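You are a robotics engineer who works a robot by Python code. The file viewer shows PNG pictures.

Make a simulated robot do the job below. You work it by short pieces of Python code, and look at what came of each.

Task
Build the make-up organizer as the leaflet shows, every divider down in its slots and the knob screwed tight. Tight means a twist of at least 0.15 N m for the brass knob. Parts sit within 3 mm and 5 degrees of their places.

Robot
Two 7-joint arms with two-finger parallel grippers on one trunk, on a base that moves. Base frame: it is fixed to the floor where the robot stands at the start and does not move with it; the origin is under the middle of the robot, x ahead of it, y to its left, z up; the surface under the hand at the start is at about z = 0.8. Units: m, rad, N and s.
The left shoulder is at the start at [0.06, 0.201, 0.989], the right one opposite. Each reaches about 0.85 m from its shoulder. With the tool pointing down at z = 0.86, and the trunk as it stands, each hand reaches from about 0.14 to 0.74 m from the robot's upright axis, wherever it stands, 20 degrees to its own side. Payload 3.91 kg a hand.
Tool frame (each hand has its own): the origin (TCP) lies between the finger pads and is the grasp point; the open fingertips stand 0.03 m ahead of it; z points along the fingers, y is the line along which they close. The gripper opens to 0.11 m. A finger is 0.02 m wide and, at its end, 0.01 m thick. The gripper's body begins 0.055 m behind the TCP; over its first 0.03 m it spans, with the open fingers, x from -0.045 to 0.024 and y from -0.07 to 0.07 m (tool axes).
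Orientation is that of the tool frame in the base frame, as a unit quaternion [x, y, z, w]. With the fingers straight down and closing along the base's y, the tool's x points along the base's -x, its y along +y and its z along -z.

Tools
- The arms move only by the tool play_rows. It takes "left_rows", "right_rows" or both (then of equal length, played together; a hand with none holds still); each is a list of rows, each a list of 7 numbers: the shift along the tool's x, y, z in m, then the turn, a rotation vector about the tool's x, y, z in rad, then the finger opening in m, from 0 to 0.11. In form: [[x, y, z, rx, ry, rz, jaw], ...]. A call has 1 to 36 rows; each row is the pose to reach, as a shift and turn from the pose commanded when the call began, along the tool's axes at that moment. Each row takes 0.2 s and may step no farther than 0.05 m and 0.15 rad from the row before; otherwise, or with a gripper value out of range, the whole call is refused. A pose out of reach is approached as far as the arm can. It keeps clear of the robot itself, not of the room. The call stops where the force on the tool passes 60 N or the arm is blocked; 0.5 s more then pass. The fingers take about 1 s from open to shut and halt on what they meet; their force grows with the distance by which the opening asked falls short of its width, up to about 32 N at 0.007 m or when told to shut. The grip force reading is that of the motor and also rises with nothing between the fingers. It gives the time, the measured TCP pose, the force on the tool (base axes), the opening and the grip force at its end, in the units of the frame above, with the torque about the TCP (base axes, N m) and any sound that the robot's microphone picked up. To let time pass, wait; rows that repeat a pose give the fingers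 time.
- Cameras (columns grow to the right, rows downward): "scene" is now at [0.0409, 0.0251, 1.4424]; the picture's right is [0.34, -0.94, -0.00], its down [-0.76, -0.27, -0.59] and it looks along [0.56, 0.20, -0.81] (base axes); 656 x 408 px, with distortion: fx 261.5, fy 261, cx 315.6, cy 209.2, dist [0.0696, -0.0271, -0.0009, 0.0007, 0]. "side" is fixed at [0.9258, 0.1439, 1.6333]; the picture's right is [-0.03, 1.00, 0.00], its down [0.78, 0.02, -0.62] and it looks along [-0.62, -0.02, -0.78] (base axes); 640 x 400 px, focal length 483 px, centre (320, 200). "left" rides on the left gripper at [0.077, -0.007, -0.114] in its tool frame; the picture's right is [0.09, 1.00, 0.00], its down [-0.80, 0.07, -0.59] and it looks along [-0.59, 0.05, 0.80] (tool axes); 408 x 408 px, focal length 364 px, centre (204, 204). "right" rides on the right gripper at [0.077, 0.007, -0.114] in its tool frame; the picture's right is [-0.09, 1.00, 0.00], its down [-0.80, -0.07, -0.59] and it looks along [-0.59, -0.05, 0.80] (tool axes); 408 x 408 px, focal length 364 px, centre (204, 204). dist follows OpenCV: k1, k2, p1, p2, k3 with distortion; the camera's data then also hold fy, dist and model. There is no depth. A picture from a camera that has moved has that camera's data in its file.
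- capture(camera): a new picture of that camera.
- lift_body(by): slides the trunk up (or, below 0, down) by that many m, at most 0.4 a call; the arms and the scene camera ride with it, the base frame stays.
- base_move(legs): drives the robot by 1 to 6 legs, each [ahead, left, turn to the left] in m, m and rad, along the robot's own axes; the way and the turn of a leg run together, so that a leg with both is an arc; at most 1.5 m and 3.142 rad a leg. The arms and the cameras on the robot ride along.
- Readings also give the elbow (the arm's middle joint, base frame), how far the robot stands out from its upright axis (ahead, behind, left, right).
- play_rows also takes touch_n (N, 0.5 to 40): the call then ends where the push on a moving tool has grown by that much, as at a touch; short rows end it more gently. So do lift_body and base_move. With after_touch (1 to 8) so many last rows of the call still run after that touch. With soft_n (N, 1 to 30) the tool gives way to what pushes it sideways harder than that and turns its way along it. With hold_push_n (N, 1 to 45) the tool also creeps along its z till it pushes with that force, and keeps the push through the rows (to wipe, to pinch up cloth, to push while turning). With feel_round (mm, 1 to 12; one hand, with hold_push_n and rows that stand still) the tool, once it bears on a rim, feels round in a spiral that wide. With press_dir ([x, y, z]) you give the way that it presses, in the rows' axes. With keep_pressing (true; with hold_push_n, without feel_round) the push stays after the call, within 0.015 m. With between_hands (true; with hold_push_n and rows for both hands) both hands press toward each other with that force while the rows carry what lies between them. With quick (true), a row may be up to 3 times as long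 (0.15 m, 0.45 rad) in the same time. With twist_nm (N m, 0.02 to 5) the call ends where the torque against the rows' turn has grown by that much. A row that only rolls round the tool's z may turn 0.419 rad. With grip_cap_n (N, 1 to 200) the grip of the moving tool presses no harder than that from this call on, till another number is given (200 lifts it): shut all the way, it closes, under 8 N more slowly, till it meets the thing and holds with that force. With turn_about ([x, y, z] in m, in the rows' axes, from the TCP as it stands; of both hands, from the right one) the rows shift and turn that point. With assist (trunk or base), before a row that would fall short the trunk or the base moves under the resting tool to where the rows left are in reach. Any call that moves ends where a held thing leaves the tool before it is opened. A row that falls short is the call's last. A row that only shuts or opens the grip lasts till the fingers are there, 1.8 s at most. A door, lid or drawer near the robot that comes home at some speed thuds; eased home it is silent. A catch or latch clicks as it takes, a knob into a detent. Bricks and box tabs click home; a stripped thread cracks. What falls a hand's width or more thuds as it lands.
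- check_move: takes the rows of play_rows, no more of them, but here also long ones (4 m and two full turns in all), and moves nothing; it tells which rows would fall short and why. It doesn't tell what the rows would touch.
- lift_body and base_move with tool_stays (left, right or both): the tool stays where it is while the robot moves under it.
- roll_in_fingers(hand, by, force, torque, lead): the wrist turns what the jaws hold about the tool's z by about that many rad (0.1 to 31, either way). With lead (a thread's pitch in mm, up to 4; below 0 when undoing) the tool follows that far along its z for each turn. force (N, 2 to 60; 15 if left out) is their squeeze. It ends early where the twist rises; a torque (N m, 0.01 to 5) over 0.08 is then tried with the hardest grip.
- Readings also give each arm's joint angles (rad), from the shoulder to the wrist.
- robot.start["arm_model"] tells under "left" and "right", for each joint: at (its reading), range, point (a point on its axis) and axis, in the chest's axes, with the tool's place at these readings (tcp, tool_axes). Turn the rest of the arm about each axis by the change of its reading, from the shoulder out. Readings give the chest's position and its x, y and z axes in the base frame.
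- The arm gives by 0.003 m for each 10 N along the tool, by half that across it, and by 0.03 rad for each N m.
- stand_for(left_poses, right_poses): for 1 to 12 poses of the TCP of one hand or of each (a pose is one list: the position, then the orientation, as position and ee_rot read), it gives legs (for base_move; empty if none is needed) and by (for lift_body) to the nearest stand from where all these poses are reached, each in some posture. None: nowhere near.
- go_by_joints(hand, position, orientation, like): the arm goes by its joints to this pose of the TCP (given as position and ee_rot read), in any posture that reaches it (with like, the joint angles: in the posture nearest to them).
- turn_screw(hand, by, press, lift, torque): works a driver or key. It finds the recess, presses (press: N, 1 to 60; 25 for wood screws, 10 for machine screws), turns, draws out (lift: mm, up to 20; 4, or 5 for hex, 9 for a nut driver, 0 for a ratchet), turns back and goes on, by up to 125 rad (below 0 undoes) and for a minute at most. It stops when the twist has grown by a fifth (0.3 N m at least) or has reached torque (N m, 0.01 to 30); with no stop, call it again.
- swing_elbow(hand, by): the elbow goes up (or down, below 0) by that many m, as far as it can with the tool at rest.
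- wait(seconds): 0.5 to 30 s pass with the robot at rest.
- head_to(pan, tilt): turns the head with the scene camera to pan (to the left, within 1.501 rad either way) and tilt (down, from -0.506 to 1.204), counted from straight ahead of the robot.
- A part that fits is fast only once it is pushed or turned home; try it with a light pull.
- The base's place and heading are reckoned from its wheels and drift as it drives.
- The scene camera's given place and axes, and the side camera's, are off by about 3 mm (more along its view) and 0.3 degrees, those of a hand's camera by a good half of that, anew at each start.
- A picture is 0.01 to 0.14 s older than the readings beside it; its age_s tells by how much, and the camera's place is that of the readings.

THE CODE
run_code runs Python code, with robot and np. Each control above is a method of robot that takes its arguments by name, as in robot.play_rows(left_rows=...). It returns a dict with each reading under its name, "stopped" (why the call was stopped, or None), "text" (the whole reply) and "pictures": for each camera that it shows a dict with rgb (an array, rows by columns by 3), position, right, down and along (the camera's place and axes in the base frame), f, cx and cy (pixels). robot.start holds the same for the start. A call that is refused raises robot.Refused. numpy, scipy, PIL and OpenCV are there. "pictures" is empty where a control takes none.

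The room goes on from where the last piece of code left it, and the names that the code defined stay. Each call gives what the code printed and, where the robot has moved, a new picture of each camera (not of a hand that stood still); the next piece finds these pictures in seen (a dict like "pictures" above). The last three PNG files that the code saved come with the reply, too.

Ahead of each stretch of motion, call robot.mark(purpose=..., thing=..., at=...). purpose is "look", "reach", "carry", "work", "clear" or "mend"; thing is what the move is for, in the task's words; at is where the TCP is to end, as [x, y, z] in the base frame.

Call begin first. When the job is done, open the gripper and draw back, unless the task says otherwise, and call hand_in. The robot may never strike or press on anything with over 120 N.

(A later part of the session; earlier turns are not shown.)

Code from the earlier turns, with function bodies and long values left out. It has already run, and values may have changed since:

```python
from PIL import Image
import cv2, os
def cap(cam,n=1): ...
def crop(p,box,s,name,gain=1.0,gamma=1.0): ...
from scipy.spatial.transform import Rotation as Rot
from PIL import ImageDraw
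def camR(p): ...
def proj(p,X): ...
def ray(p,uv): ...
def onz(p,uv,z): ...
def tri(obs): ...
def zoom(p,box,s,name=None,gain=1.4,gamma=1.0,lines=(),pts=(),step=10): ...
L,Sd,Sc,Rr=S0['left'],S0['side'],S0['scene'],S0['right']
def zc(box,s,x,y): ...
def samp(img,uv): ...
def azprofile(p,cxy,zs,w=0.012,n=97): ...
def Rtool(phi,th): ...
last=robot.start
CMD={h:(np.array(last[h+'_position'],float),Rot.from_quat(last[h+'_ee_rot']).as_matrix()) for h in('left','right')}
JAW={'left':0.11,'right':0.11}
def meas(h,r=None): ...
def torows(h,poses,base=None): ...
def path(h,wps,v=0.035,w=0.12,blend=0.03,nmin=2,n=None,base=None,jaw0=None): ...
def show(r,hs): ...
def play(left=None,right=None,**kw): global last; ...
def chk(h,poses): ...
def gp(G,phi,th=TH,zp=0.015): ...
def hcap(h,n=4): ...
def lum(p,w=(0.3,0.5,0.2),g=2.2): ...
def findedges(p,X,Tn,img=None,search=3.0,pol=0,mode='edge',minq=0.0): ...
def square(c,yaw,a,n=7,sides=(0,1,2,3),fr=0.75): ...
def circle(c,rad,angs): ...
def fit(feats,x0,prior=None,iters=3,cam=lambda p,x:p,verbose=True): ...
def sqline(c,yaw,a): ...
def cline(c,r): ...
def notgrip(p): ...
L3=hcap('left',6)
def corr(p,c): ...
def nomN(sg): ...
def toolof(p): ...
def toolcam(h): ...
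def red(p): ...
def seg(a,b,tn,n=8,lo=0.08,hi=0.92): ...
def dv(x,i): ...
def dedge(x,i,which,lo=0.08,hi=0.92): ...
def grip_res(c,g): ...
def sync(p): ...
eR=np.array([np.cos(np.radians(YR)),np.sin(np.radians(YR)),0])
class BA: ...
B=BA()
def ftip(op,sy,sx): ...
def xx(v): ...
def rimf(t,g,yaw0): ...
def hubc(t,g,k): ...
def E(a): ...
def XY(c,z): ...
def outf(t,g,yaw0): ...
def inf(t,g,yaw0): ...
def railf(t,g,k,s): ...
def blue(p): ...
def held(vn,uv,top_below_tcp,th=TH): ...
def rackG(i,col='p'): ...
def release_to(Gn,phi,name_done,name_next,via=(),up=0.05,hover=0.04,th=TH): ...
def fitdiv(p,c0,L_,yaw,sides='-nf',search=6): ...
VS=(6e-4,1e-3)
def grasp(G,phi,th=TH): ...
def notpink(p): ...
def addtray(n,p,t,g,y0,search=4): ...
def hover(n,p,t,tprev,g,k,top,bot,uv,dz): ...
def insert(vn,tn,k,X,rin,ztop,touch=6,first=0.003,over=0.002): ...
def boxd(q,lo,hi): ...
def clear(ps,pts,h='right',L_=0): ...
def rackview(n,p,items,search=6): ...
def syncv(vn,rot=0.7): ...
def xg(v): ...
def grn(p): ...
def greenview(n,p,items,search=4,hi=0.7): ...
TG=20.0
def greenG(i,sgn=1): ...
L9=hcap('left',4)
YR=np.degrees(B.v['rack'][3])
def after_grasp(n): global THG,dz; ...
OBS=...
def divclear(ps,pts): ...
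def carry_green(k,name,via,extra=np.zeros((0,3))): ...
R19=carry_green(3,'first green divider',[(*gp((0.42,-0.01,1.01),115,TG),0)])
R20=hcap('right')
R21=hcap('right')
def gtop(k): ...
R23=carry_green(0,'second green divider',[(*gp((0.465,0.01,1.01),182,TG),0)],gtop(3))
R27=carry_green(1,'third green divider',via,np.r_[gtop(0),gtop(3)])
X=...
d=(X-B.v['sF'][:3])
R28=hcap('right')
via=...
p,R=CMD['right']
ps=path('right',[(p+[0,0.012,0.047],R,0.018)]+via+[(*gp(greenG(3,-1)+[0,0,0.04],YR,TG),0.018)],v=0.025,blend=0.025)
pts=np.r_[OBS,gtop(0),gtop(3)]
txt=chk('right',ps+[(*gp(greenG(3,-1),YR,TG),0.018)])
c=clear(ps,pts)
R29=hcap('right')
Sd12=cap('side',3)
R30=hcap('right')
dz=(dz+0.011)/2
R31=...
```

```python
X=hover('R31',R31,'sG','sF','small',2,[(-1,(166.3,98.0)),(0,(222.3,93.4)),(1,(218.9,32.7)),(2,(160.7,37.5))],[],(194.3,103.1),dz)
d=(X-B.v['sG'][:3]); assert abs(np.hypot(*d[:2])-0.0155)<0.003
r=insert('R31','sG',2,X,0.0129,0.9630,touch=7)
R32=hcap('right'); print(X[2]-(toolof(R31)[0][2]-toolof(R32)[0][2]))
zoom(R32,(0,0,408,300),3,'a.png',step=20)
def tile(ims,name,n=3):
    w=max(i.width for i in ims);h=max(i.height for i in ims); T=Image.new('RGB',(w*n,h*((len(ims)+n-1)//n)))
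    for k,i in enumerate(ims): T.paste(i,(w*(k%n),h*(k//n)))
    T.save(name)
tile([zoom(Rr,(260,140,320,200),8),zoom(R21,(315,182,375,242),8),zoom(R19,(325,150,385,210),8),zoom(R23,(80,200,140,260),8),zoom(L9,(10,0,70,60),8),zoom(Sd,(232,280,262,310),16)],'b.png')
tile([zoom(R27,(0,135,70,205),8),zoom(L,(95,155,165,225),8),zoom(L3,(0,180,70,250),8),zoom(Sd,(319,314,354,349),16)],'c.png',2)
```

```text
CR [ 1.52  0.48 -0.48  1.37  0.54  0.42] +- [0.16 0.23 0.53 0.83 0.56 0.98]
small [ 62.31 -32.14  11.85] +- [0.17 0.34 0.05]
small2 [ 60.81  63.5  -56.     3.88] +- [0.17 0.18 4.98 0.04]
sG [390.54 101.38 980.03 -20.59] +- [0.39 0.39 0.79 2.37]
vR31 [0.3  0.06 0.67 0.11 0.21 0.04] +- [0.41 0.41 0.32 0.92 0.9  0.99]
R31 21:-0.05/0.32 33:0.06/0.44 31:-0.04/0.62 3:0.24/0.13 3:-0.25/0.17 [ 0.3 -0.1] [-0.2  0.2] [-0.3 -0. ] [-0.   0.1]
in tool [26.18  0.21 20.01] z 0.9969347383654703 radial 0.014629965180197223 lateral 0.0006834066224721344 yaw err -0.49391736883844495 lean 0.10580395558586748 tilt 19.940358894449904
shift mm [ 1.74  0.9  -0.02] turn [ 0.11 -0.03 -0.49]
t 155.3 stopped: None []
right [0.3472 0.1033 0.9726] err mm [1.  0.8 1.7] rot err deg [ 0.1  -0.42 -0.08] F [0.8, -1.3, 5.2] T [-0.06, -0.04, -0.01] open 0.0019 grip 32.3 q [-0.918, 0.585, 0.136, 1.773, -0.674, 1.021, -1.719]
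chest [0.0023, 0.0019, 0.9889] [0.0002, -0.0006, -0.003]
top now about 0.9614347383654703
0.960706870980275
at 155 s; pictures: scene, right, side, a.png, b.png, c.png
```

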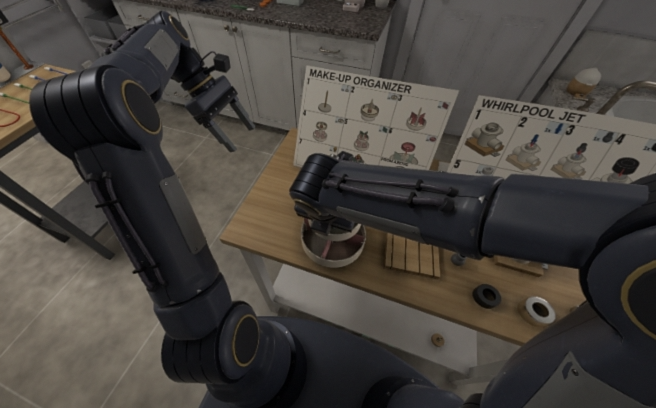

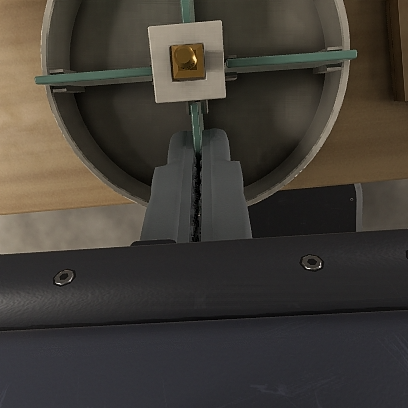

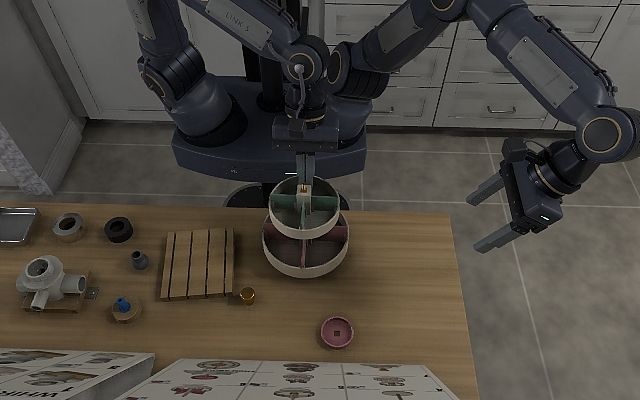

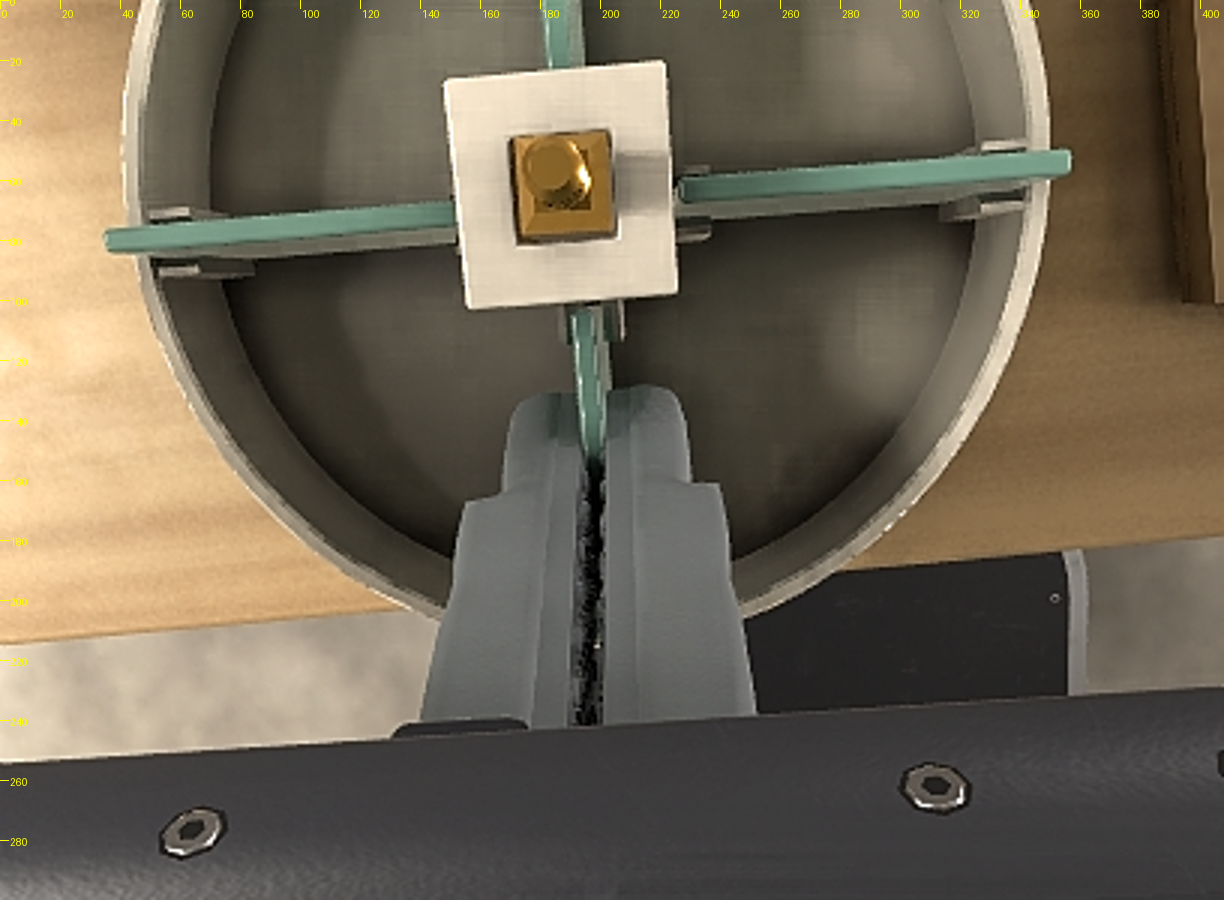

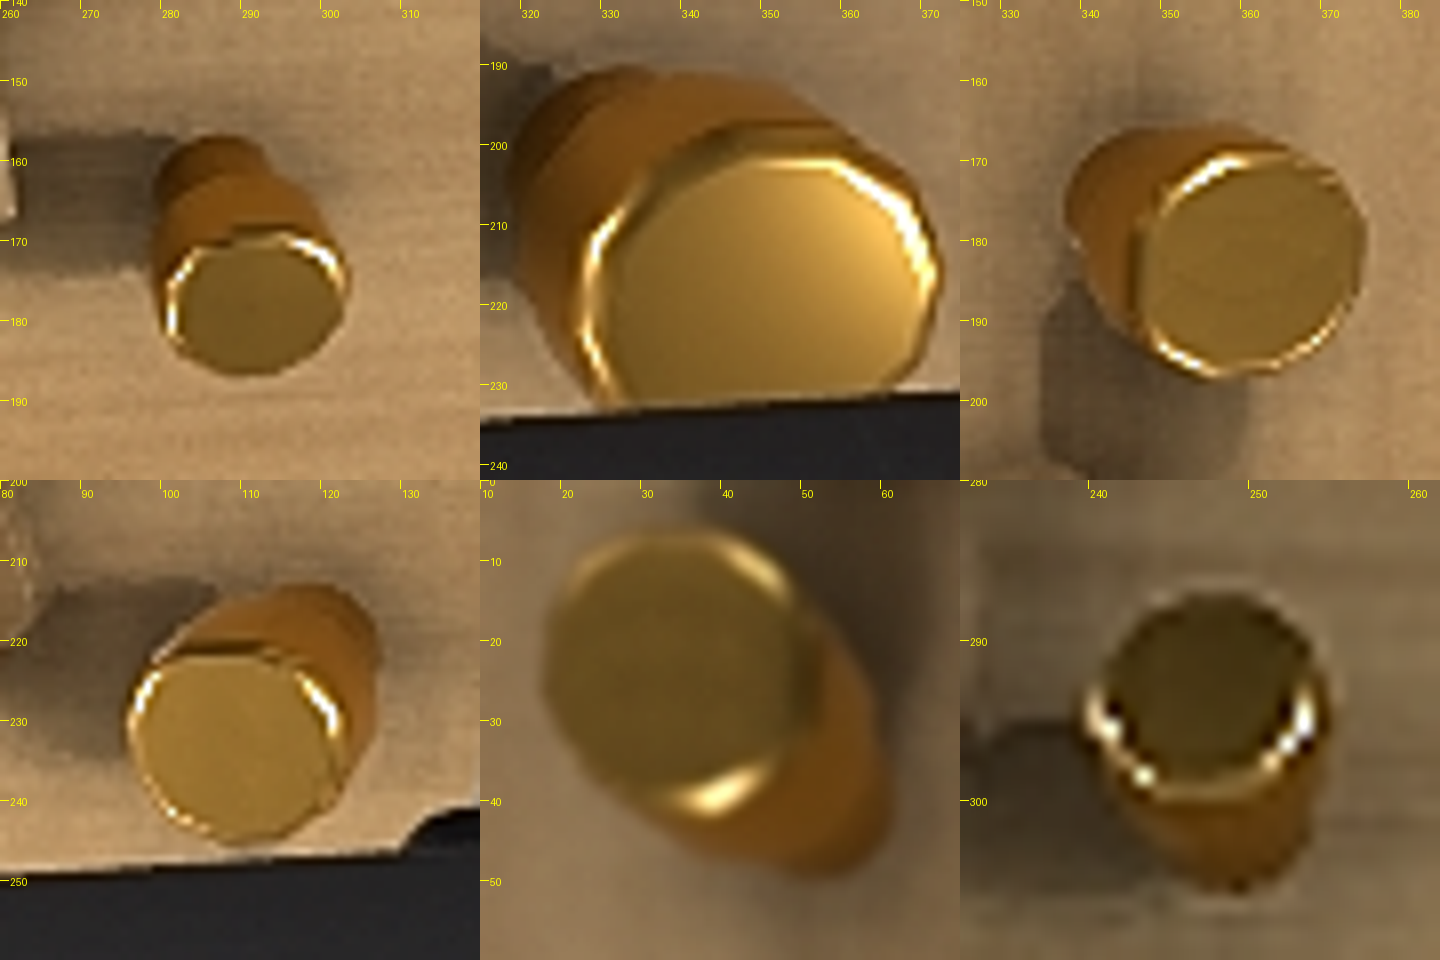

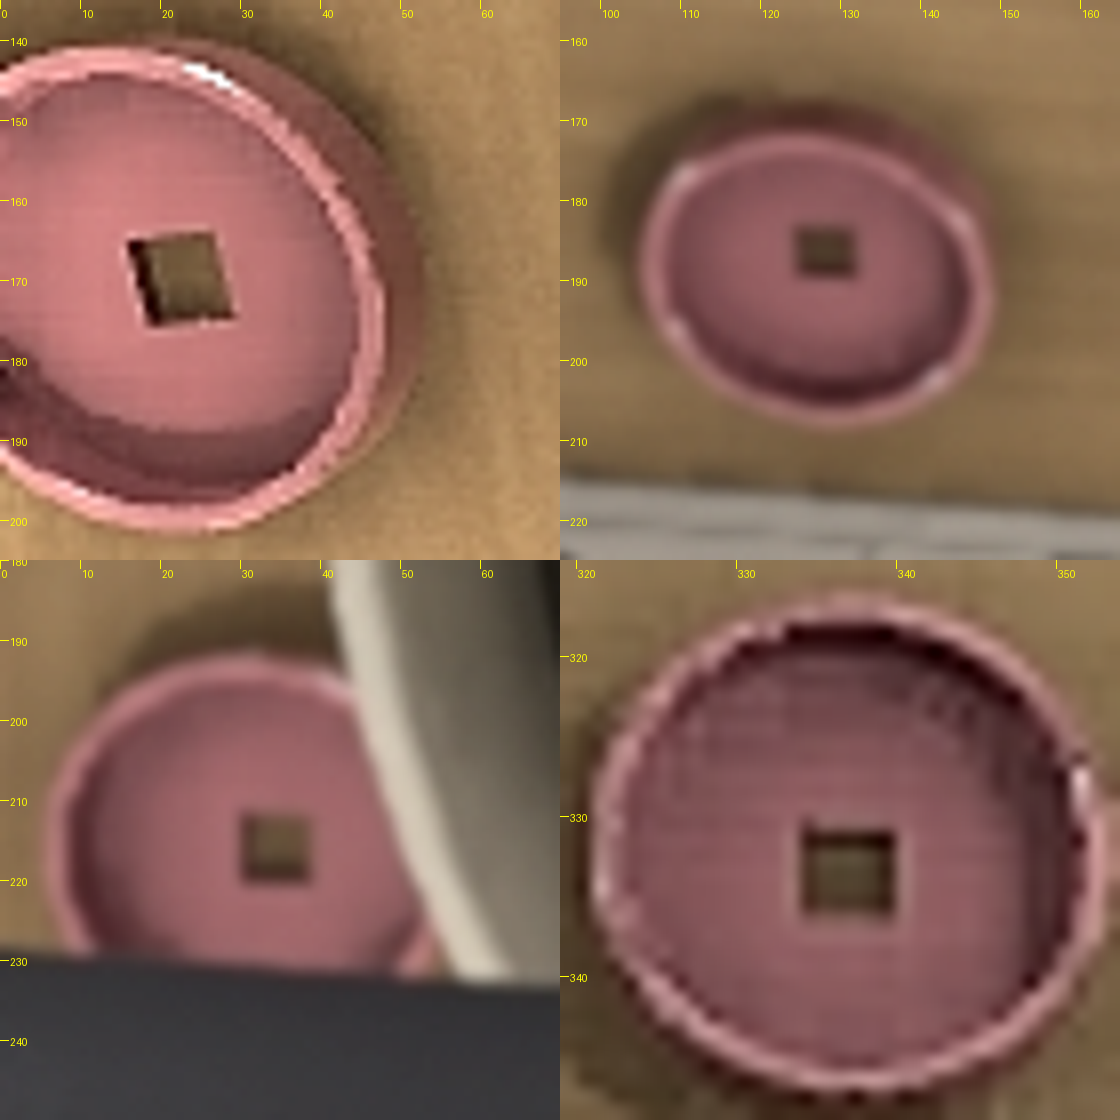

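```python
K,e=tri([(B.cam('Rr'),(291.6,178.3)),(B.cam('R21'),(350.6,218.8)),(B.cam('R19'),(361.5,183.0)),(B.cam('R23'),(109.3,233.2)),(B.cam('L9'),(34.2,23.2))]); print(K,e)
Dh,e=tri([(B.cam('R27'),(22.6,169.8)),(B.cam('L'),(128.2,186.4)),(corr(L3,B.v['CL']),(34.5,216.0))]); print(Dh,e)
hc=[onz(B.cam('R27'),uv,Dh[2]) for uv in[(15.7,164.7),(26.8,163.6),(29.6,174.6),(18.3,175.8)]]
print([(round(np.linalg.norm(hc[(i+1)%4]-hc[i]),4), round((np.degrees(np.arctan2(*(hc[(i+1)%4]-hc[i])[[1,0]]))+45)%90-45,1)) for i in range(4)])
F=[(B.cam(n),lambda x:circle([x[0],x[1],x[2]],x[3],range(0,360,8)),dict(mode='ridge',search=3)) for n in('R27','L')]
xd=fit(F,[Dh[0],Dh[1],0.814,0.0275]); print(xd)
def ortho(p,c,w,res=0.0001,gain=1.4):
    n=int(2*w/res); u=np.linspace(w,-w,n); Xg,Yg=np.meshgrid(u,u,indexing='ij')
    uv=proj(p,np.c_[Xg.ravel()+c[0],Yg.ravel()+c[1],np.full(n*n,c[2])])
    im=np.stack([samp(p['rgbf'][...,k],uv).reshape(n,n) for k in range(3)],-1)
    I=Image.fromarray(np.clip(im*gain,0,255).astype(np.uint8)); d=ImageDraw.Draw(I); d.line([(n/2-6,n/2),(n/2+6,n/2)],fill=(0,255,255)); d.line([(n/2,n/2-6),(n/2,n/2+6)],fill=(0,255,255)); return I
tile([ortho(B.cam(n),K,0.02) for n in('R21','R17','R19','R23')]+[ortho(corr(R20,B.v['CR']),K,0.02),ortho(B.cam('R27'),Dh,0.02)],'a.png')
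for n,q in(('R19',B.cam('R19')),('R20',corr(R20,B.v['CR'])),('R23',B.cam('R23')),('R21',B.cam('R21')),('R17',B.cam('R17'))):
    a0=np.degrees(np.arctan2(*(K-q['position'])[[1,0]])); a=np.arange(a0-85,a0+85,2.)
    Xc,Tn=circle(K-[0,0,0.001],0.013,a); m,nn,ok,qq=findedges(q,Xc,Tn,img=q['rgbf'][...,2],pol=1,search=2.5); ok&=notgrip(B.views[n][0] if n in B.views else R20)(m)
    P_=np.array([onz(q,uv,K[2]-0.001) for uv in m[ok]])-K; rr=np.hypot(P_[:,0],P_[:,1]); A=np.arctan2(P_[:,1],P_[:,0])
    M=np.c_[np.ones(len(A)),np.cos(A),np.sin(A),np.cos(12*A),np.sin(12*A)]; s=np.linalg.lstsq(M,rr,rcond=None)[0]
    print(n,len(A),np.round(s*1000,2),'corner angle',np.degrees(np.arctan2(s[4],s[3]))/12%30)
```

```text
[0.51602612 0.00124819 0.83213158] [array([0.22, 0.23]), array([0.06, 1.01]), array([-0.71,  1.32]), array([-0.02,  0.68]), array([1.07, 0.87])]
[0.57628663 0.16660144 0.80156029] [array([-0.2 ,  0.43]), array([-0.14, -0.46]), array([-0.04, -0.31])]
[(np.float64(0.0111), np.float64(0.2)), (np.float64(0.0109), np.float64(0.8)), (np.float64(0.0115), np.float64(0.7)), (np.float64(0.011), np.float64(-0.9))]
[(30, -0.19, 0.74), (45, 0.11, 0.39)]
[0.57760165 0.16655945 0.80994462 0.02783489]
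R19 65 [13.67 -0.99  1.76 -0.2   0.12] corner angle 12.532453866410533
R20 78 [14.37 -0.47  2.1  -0.21  0.04] corner angle 14.09734483021434
R23 14 [ -3.29  -7.08 -13.13  -0.26  -0.08] corner angle 16.497558263094476
R21 16 [22.92  4.89 -9.05  0.02  0.01] corner angle 1.5317870423249522
Traceback (most recent call last):
  File "code58", line 17, in <module>
    P_=np.array([onz(q,uv,K[2]-0.001) for uv in m[ok]])-K; rr=np.hypot(P_[:,0],P_[:,1]); A=np.arctan2(P_[:,1],P_[:,0])
       ~~~~~~~~~~~~~~~~~~~~~~~~~~~~~~~~~~~~~~~~~~~~~~~~^~
ValueError: operands could not be broadcast together with shapes (0,) (3,)
at 155 s; pictures: a.png
```

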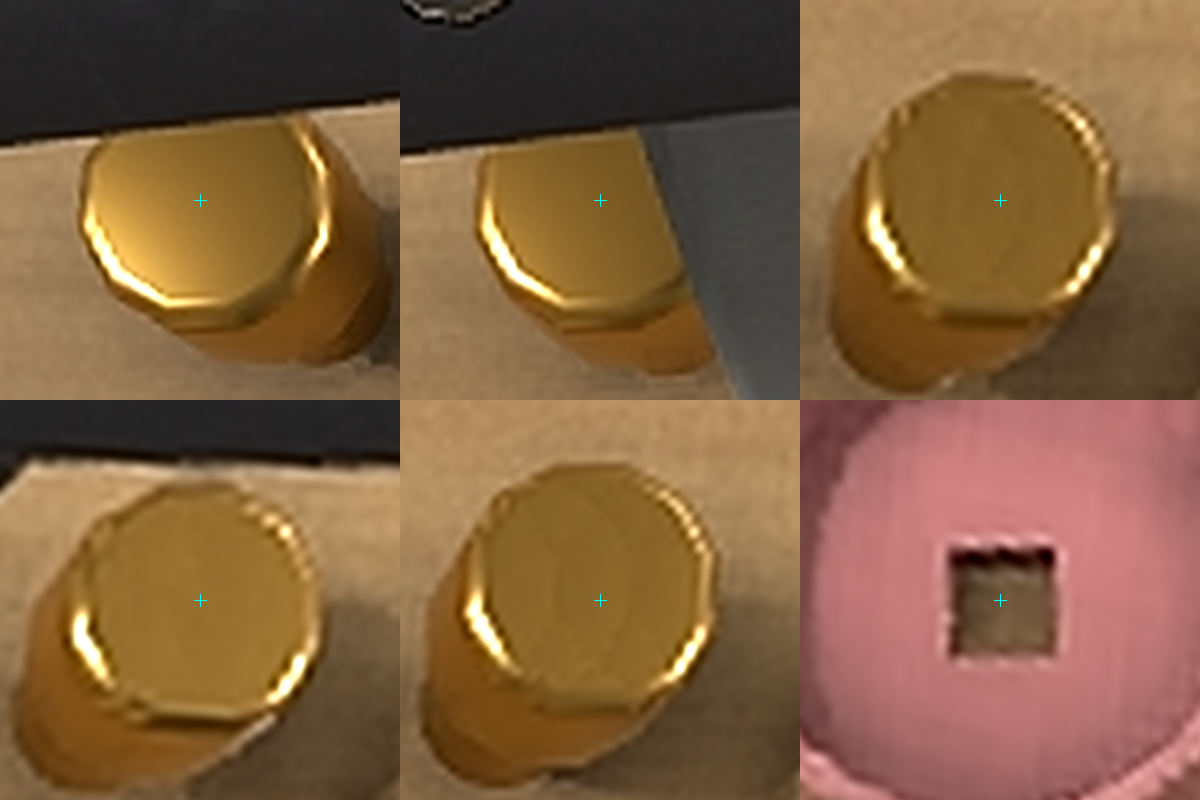

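```python
p,R=CMD['right']
WAIT=np.array([0.50,-0.06,0.95]); RK=Rtool(329,0)
robot.mark(purpose='clear',thing='fourth green divider',at=list(map(float,WAIT)))
pts=np.r_[OBS,gtop(0),gtop(3),gtop(1)]
JAW['right']=0.018
ps=[(p+[0,0,0.002],R,0.018)]+path('right',[(p+[-0.012,0,0.052],R,0.018),(np.array([0.39,-0.02,1.02]),Rtool(345,10),0.03),(WAIT,RK,0.045)],v=0.025,blend=0.025,base=(p+[0,0,0.002],R))
txt=chk('right',ps); c=clear(ps,pts); print(txt,c,[np.round(q[0]-p,3) for q in ps[:6]]); assert 'every row' in txt and c['fing'][1]<3
play(right=ps)
Sd13=cap('side',3); zoom(Sd13,(255,165,355,285),9,'c.png')
TD=12.0; DC=np.array([0.5765,0.1666,0.0])
def dishpose(c,zfloor,phi):   # fingertip's low corner 2.5 mm above the dish's underside
    R=Rtool(phi,TD); G=XY(c,zfloor+0.0025+0.01*np.sin(np.radians(TD))+0.004*np.cos(np.radians(TD)))
    return G-0.026*R[:,2],R
pd_,Rd=dishpose(DC,0.7995,360.2); print(pd_)
ps=path('left',[(pd_+[0,0.01,0.09],Rd,0.078),(pd_+[0,0,0.035],Rd,0.078)],v=0.026,w=0.135)
txt=chk('left',ps+[(pd_,Rd,0.078)]); c=clear(ps+[(pd_,Rd,0.078)],np.r_[pts,gtop(2)],'left'); print(txt,c)
LEAF=np.array([[0.629+0.66*(z-0.8),y,z] for z in np.linspace(0.8,1.055,27) for y in np.linspace(-0.106,0.32,44)])
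c2=clear(ps+[(pd_,Rd,0.078)],LEAF,'left'); print(c2)
assert 'every row' in txt and min(v[0] for v in c.values())>0.02 and min(v[0] for v in c2.values())>0.02
robot.mark(purpose='reach',thing='pink dish',at=list(map(float,pd_)))
play(left=ps); L10=hcap('left')
zoom(corr(L10,B.v['CL']),(80,30,330,230),5,'a.png',lines=[cline(XY(DC,0.812),0.029),sqline(XY(DC,0.8025),0,0.0055)])
```

```text
every row is in reach {'body': (np.float64(0.049), 0), 'wrist': (np.float64(0.096), 0), 'cam': (np.float64(0.086), 0), 'fing': (np.float64(0.007), 0)} [array([0.   , 0.   , 0.002]), array([-0.002,  0.   ,  0.01 ]), array([-0.006,  0.   ,  0.026]), array([-0.008, -0.005,  0.045]), array([-0.002, -0.021,  0.051]), array([ 0.008, -0.043,  0.051])]
t 158.9 stopped: None []
right [ 0.4988 -0.0594  0.9497] err mm [-1.2  0.6 -0.3] rot err deg [-0.28 -0.16 -0.1 ] F [-0.2, -0.7, -0.2] T [-0.01, -0.01, 0.0] open 0.044 grip 0.2 q [-0.421, 0.658, -0.014, 1.442, -0.339, 1.201, -2.039]
chest [0.0015, 0.0005, 0.9881] [0.0002, -0.0006, -0.003]
[0.57109433 0.16658113 0.83342354]
every row is in reach {'body': (np.float64(0.037), 18), 'wrist': (np.float64(0.041), 18), 'cam': (np.float64(0.147), 18), 'fing': (np.float64(0.073), 18)}
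{'body': (np.float64(0.088), 18), 'wrist': (np.float64(0.11), 18), 'cam': (np.float64(0.061), 18), 'fing': (np.float64(0.04), 18)}
t 162.7 stopped: None []
left [0.5687 0.1672 0.8656] err mm [-2.4  0.6 -2.8] rot err deg [ 0.11  0.07 -0.19] F [-0.5, -0.5, -0.3] T [-0.03, 0.02, -0.04] open 0.0797 grip 0.2 q [-0.675, 0.913, -0.897, 1.515, 0.436, 0.782, 2.908]
chest [0.0023, 0.0008, 0.9867] [0.0002, -0.0006, -0.003]
at 163 s; pictures: scene, right, left, side, c.png, a.png
```

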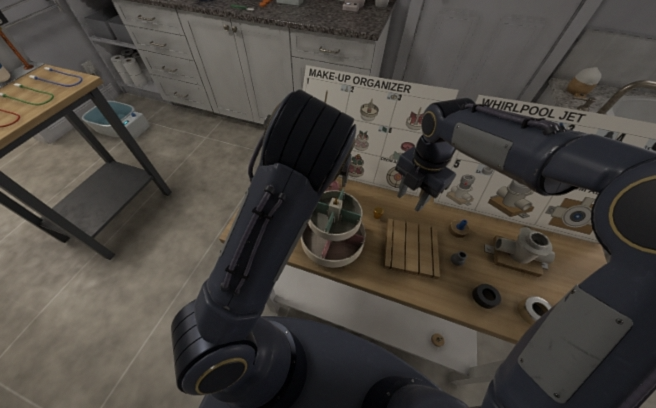

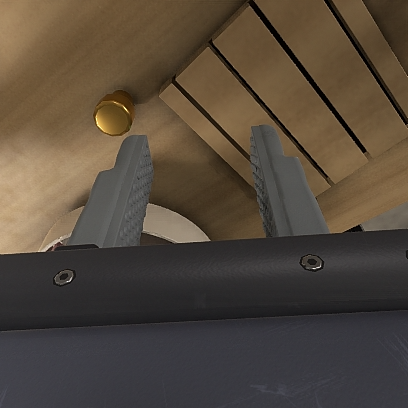

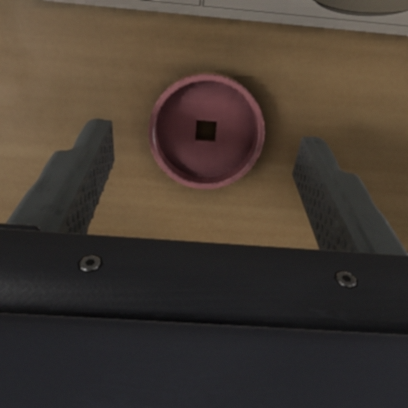

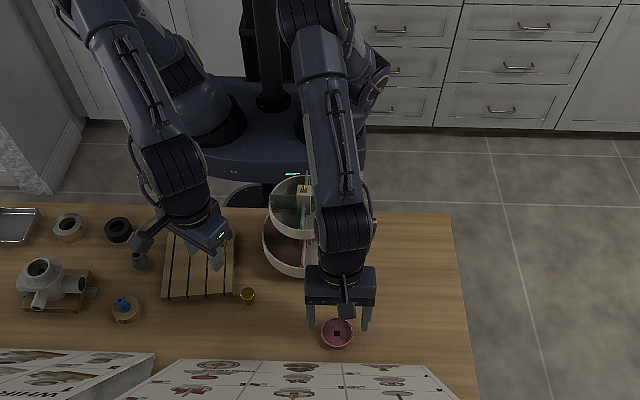

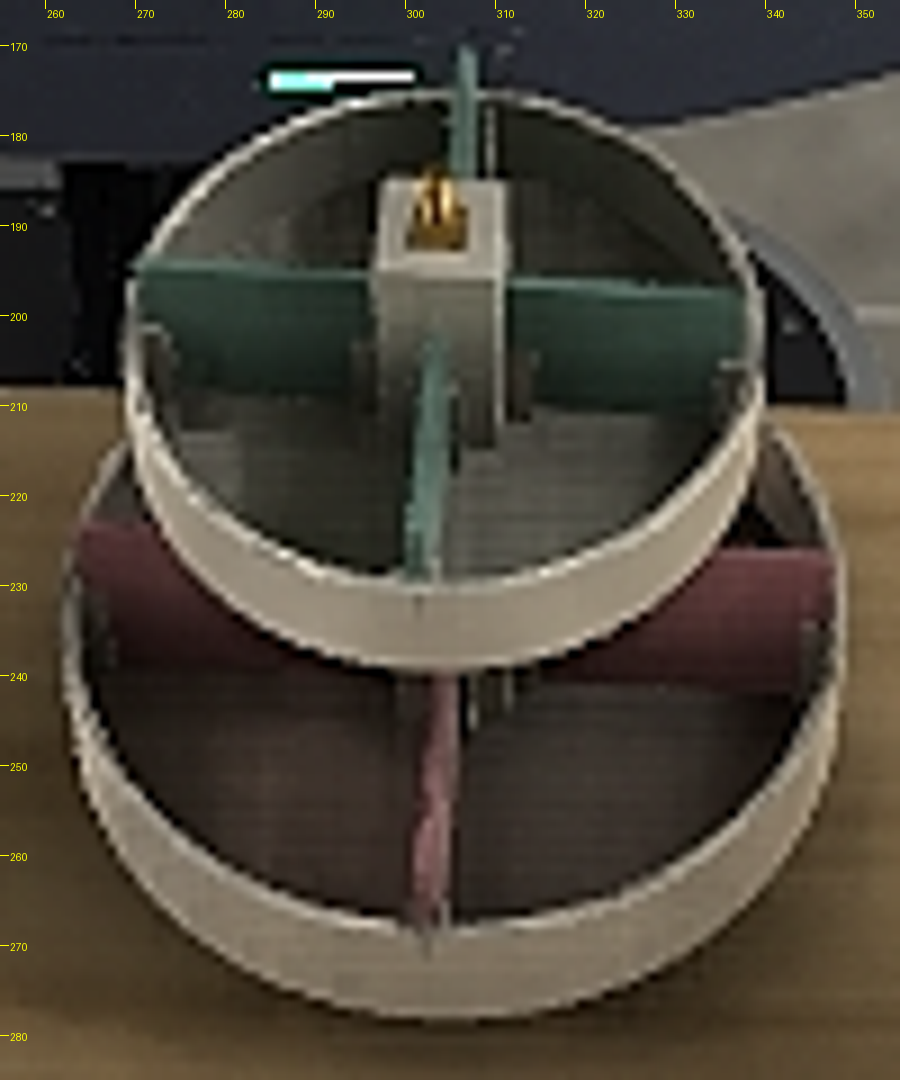

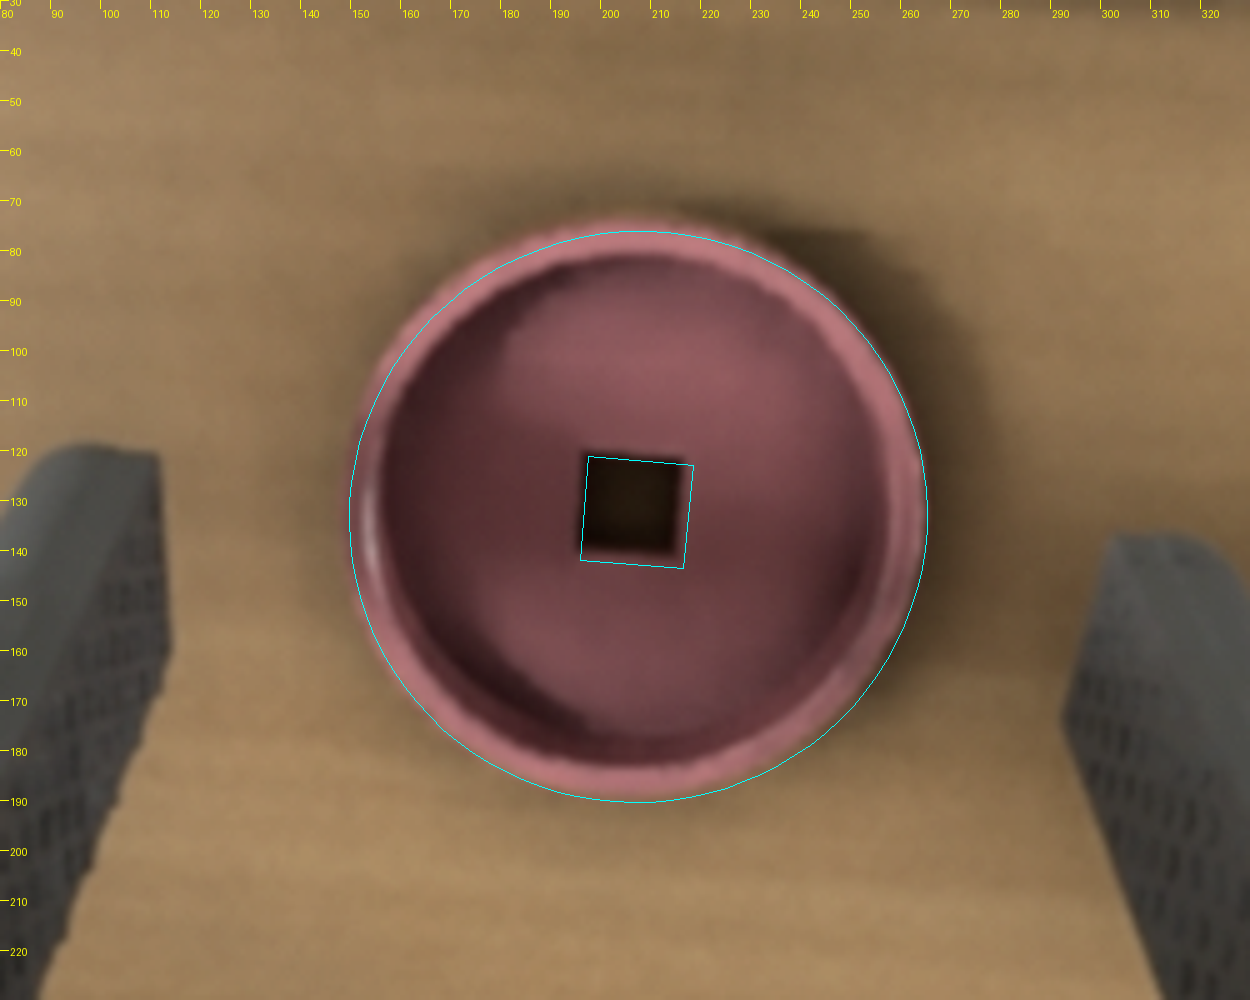

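```python
el=np.array(last['left_elbow']); p,R=meas('left'); wr=p-0.205*R[:,2]; print(el,wr)
allp=np.r_[pts,gtop(2)]
def segd(a,b,P_): 
    t=np.clip((P_-a)@(b-a)/((b-a)@(b-a)),0,1); d=np.linalg.norm(P_-(a+t[:,None]*(b-a)),axis=1); return d.min(),P_[d.argmin()]
print(segd(el,wr,allp),segd(el-[0,0,0.02],wr-[0,0,0.033],allp),segd(np.array([0.06,0.2,0.989]),el,allp))
q=corr(L10,B.v['CL'])
xh=fit([(q,lambda x:square([x[0],x[1],0.8025],x[2],x[3],n=6,fr=0.7),dict(pol=1,search=4,img=L10['rgbf'][...,0]))],[0.577,0.167,0,0.0055]); print(xh,np.degrees(xh[2]))
print(toolof(L10)[0],np.degrees(Rot.from_matrix(toolof(L10)[1]@Rd.T).as_rotvec()))
```

```text
[0.2683 0.1173 1.2381] [0.52630889 0.16679239 1.06616876]
(np.float64(0.13887323292644846), array([0.391, 0.101, 1.002])) (np.float64(0.11591532670545066), array([0.391, 0.101, 1.002])) (np.float64(0.231165285828996), array([0.33035245, 0.10228483, 0.963     ]))
[(24, -0.0, 0.07)]
[0.57733768 0.16739076 0.00824903 0.00520581] 0.4726345934214573
[0.57096905 0.1680561  0.86580759] [ 0.05368114  0.00714408 -0.12954859]
at 163 s; pictures: none, as the robot has not moved
```

```python
CMD['left']=(toolof(L10)[0],CMD['left'][1])
pd_,Rd=dishpose(xh[:2],0.7995,360.2)
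ps=path('left',[(pd_,Rd,0.072)],v=0.005)
r=play(left=ps,touch_n=4)
assert not r['stopped']
r=play(left=[(pd_,Rd,0.0)],grip_cap_n=18)
L11=hcap('left'); print(toolof(L11)[0])
zoom(L11,(80,30,330,230),5,'a.png')
```

```text
t 164.8 stopped: None []
left [0.5713 0.1656 0.8334] err mm [-0.6 -1.8 -0. ] rot err deg [ 0.11  0.18 -0.19] F [0.5, -0.1, -0.4] T [0.01, -0.01, 0.01] open 0.0726 grip 0.1 q [-0.677, 1.014, -0.948, 1.525, 0.597, 0.747, 2.803]
chest [0.0017, 0.001, 0.988] [0.0002, -0.0006, -0.003]
t 166.0 stopped: None []
left [0.5711 0.1656 0.8336] err mm [-0.8 -1.8  0.2] rot err deg [ 0.34 -0.06 -0.16] F [0.8, 0.2, 1.9] T [0.07, -0.01, -0.01] open 0.0576 grip 15.6 q [-0.681, 1.014, -0.949, 1.529, 0.597, 0.742, 2.803]
chest [0.0016, 0.001, 0.988] [0.0002, -0.0006, -0.003]
[0.5714744  0.16508156 0.83249307]
at 166 s; pictures: scene, left, side, a.png
```

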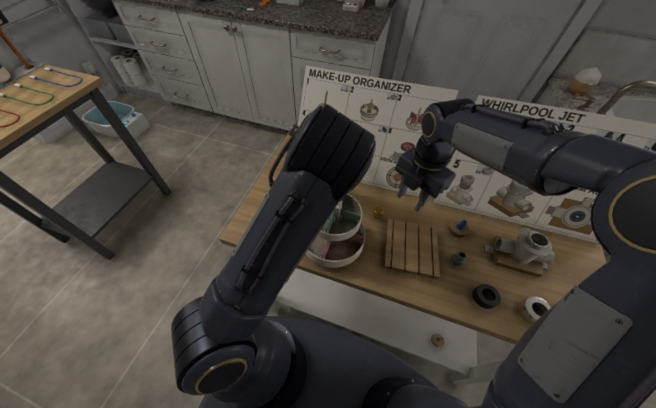

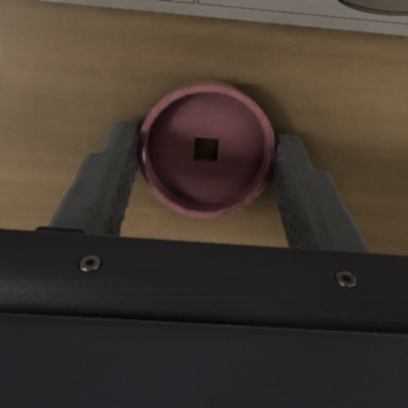

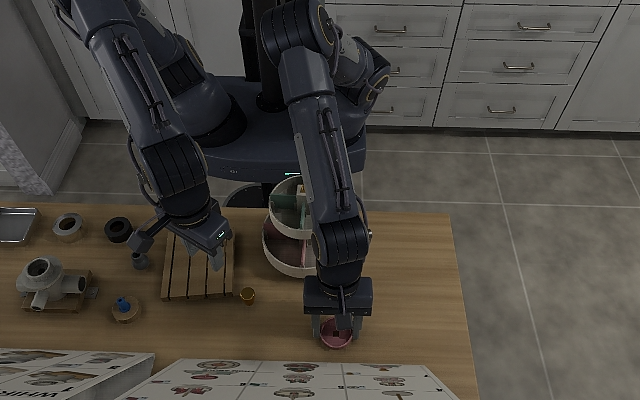

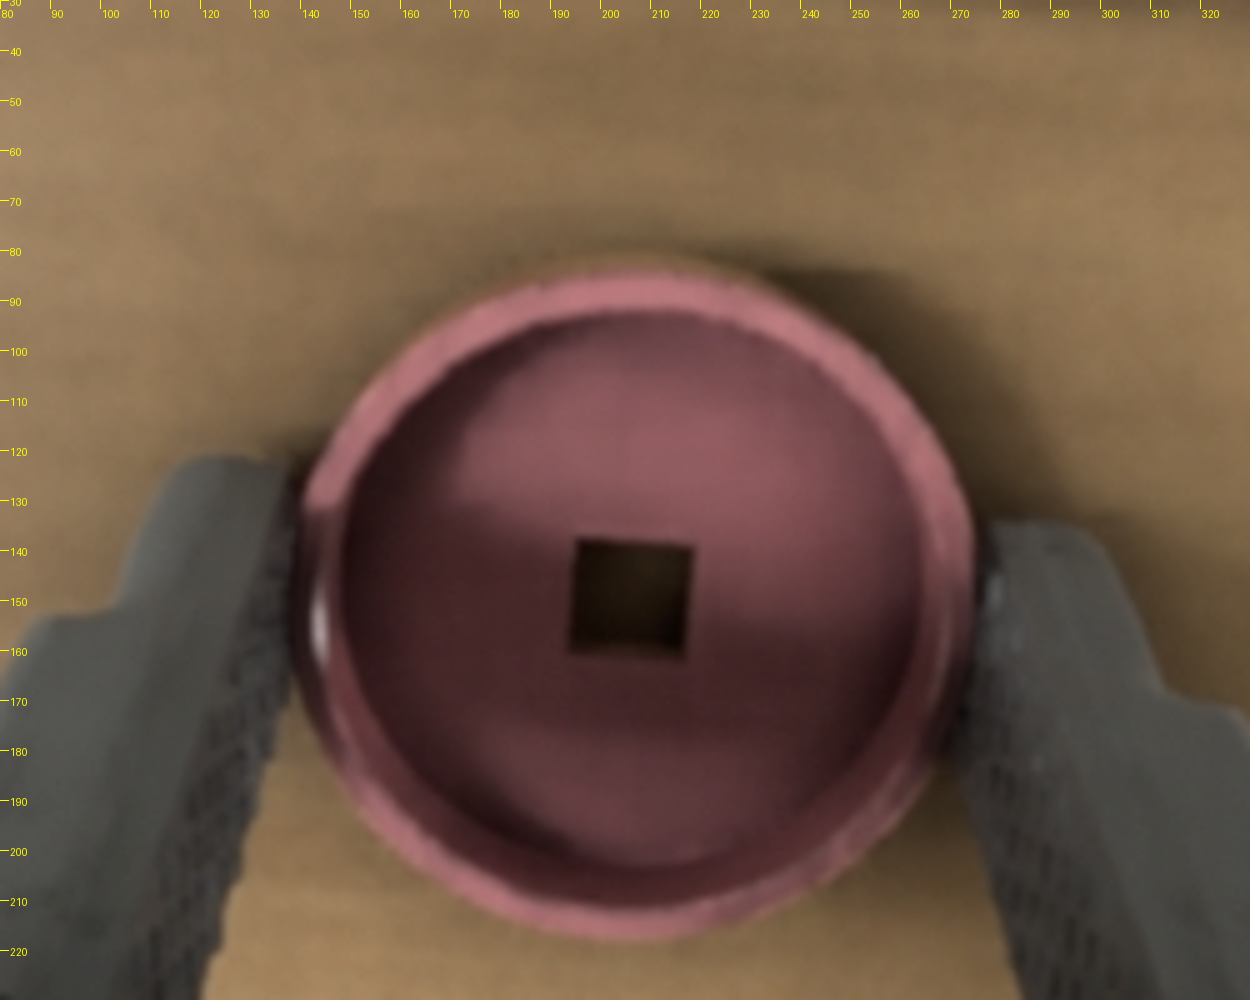

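```python
q=corr(L11,B.v['CL']); c0=onz(q,(206,149.7),0.8015)
xh=fit([(q,lambda x:square([x[0],x[1],0.8015],x[2],x[3],n=6,fr=0.7),dict(pol=1,search=3,img=L11['rgbf'][...,0]))],[c0[0],c0[1],0,0.0053])
t,R=toolof(L11); Ht=R.T@(XY(xh,0.8015)-t); dyaw=np.degrees(xh[2]-np.arctan2(R[1,0],R[0,0])); print(Ht,dyaw)
PD=270-2.2-dyaw; Rp=Rtool(PD,TD); RODC=np.array([0.3906,0.1014])
def dp(c,zb,R): return XY(c,zb+0.003)-R@Ht,R
p,R=CMD['left']
ps=path('left',[(p+[0,0,0.06],R,0),(*dp((0.51,0.17),1.02,Rtool(305,TD)),0),(*dp(RODC,1.04,Rp),0),(*dp(RODC,1.008,Rp),0)],v=0.026,w=0.135,blend=0.02)
txt=chk('left',ps); c=clear(ps,allp,'left'); print(len(ps),txt,c,[round((a[0]+a[1]@Ht)[2],3) for a in ps]); assert 'every row' in txt
robot.mark(purpose='carry',thing='pink dish',at=list(map(float,dp(RODC,0.98,Rp)[0])))
play(left=ps); L12=hcap('left',6); print(toolof(L12)[0]-CMD['left'][0])
zoom(L12,(80,30,330,230),5,'a.png'); zoom(L12,(175,120,235,180),16,'b.png',gain=1.8)
```

```text
[(23, 0.0, 0.15)]
[-0.00111768  0.00009409  0.03145597] 0.5631860051238083
18 every row is in reach {'body': (np.float64(0.038), 0), 'wrist': (np.float64(0.042), 0), 'cam': (np.float64(0.148), 0), 'fing': (np.float64(0.01), 18)} [np.float64(0.811), np.float64(0.828), np.float64(0.854), np.float64(0.878), np.float64(0.9), np.float64(0.922), np.float64(0.945), np.float64(0.967), np.float64(0.989), np.float64(1.011), np.float64(1.024), np.float64(1.029), np.float64(1.032), np.float64(1.036), np.float64(1.04), np.float64(1.034), np.float64(1.02), np.float64(1.011)]
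t 170.0 stopped: None []
left [0.3895 0.1034 1.0406] err mm [-1.5 -3.4 -1.4] rot err deg [ 0.55 -0.05  0.08] F [-0.2, -0.3, -0.1] T [0.02, 0.02, 0.01] open 0.0575 grip 19.4 q [-1.049, 0.262, -0.775, 1.738, 0.042, 1.265, 1.796]
chest [0.0017, -0.0006, 0.9888] [0.0002, -0.0006, -0.003]
[-0.00157495 -0.0019907  -0.00096685]
at 170 s; pictures: scene, left, side, a.png, b.png
```

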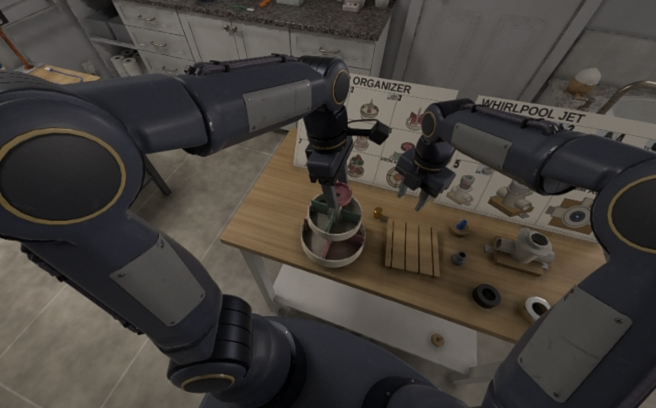

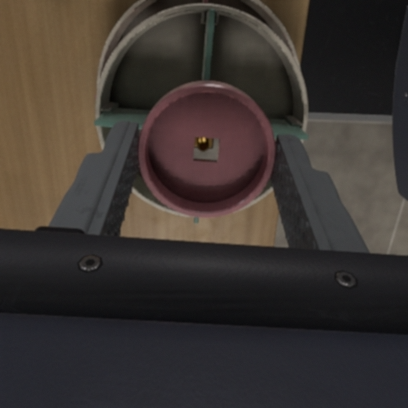

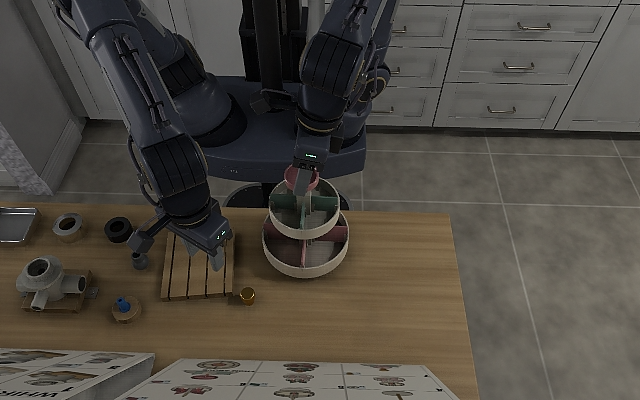

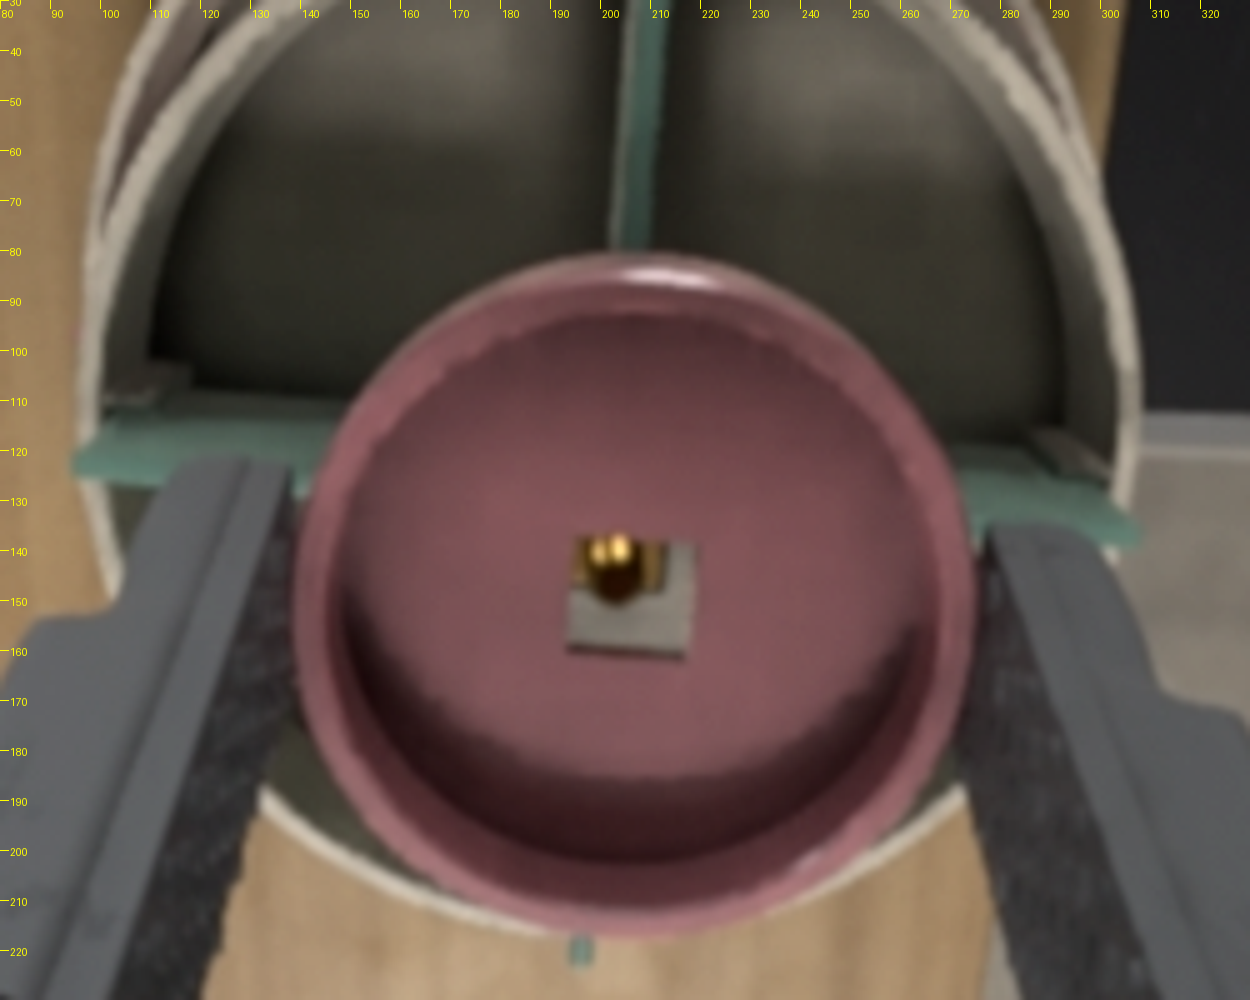

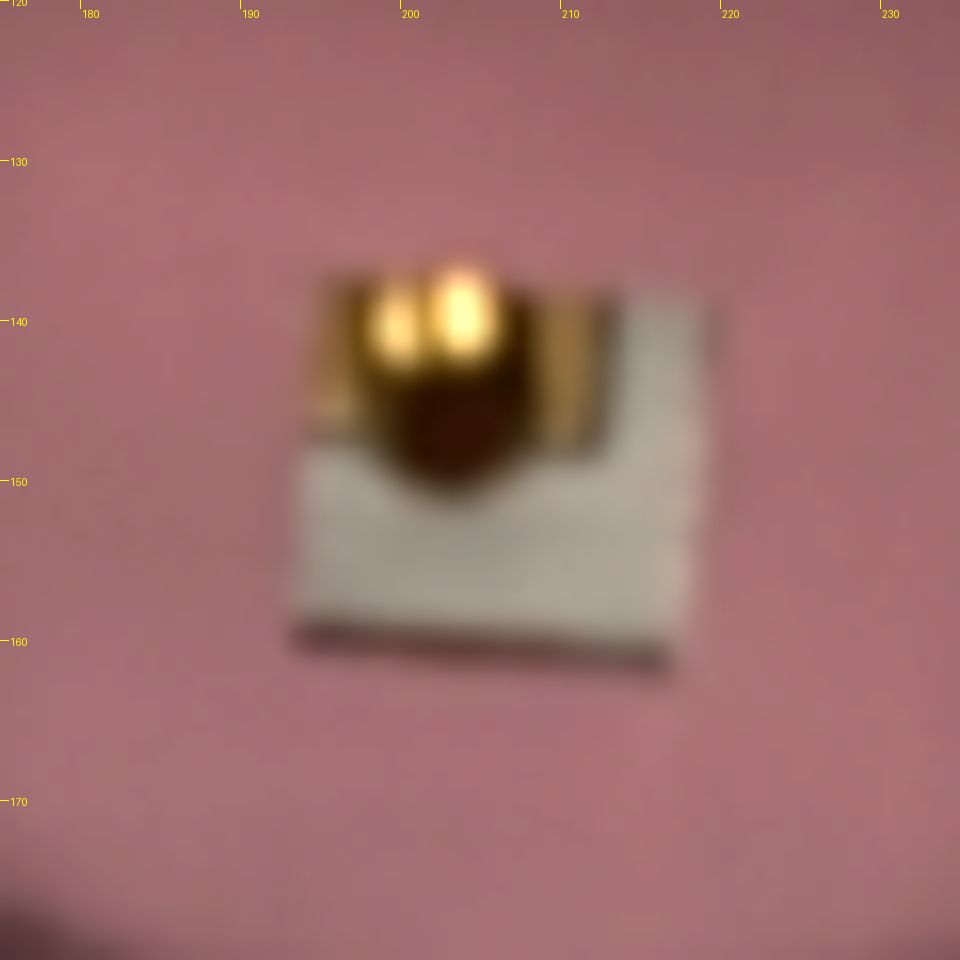

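```python
q=corr(L12,B.v['CL']); t,R=toolof(L12); Hc=t+R@Ht
a=onz(q,(205.9,149.8),Hc[2]); print('hole',Hc,a)
print('stud',onz(q,(203.3,146.4),0.997))
cn=onz(q,(212.8,149.0),0.980); print('hub hole corner -> centre',cn+np.array([0.0054,-0.0056,0]))
aa=[a_ for a_ in range(0,360,5) if min((a_+1.5)%90,(-1.5-a_)%90)>8]
xs=fit([(q,lambda x:circle([x[0],x[1],x[2]],0.0623,aa),dict(mode='ridge',search=3,mask=lambda m:notgrip(L12)(m)&(np.hypot(m[:,0]-207,m[:,1]-149)>72),img=cv2.GaussianBlur(lum(L12),(0,0),1.5)))],[0.3906,0.1014,0.948]); print('rim',xs)
```

```text
hole [0.38896804 0.09971392 1.00998199] [0.38906117 0.09964666 1.00998199]
stud [0.38988643 0.10189983 0.997     ]
hub hole corner -> centre [0.38968717 0.10249414 0.98      ]
[(36, -0.05, 0.53)]
rim [0.38955031 0.10211258 0.94831928]
at 170 s; pictures: none, as the robot has not moved
```

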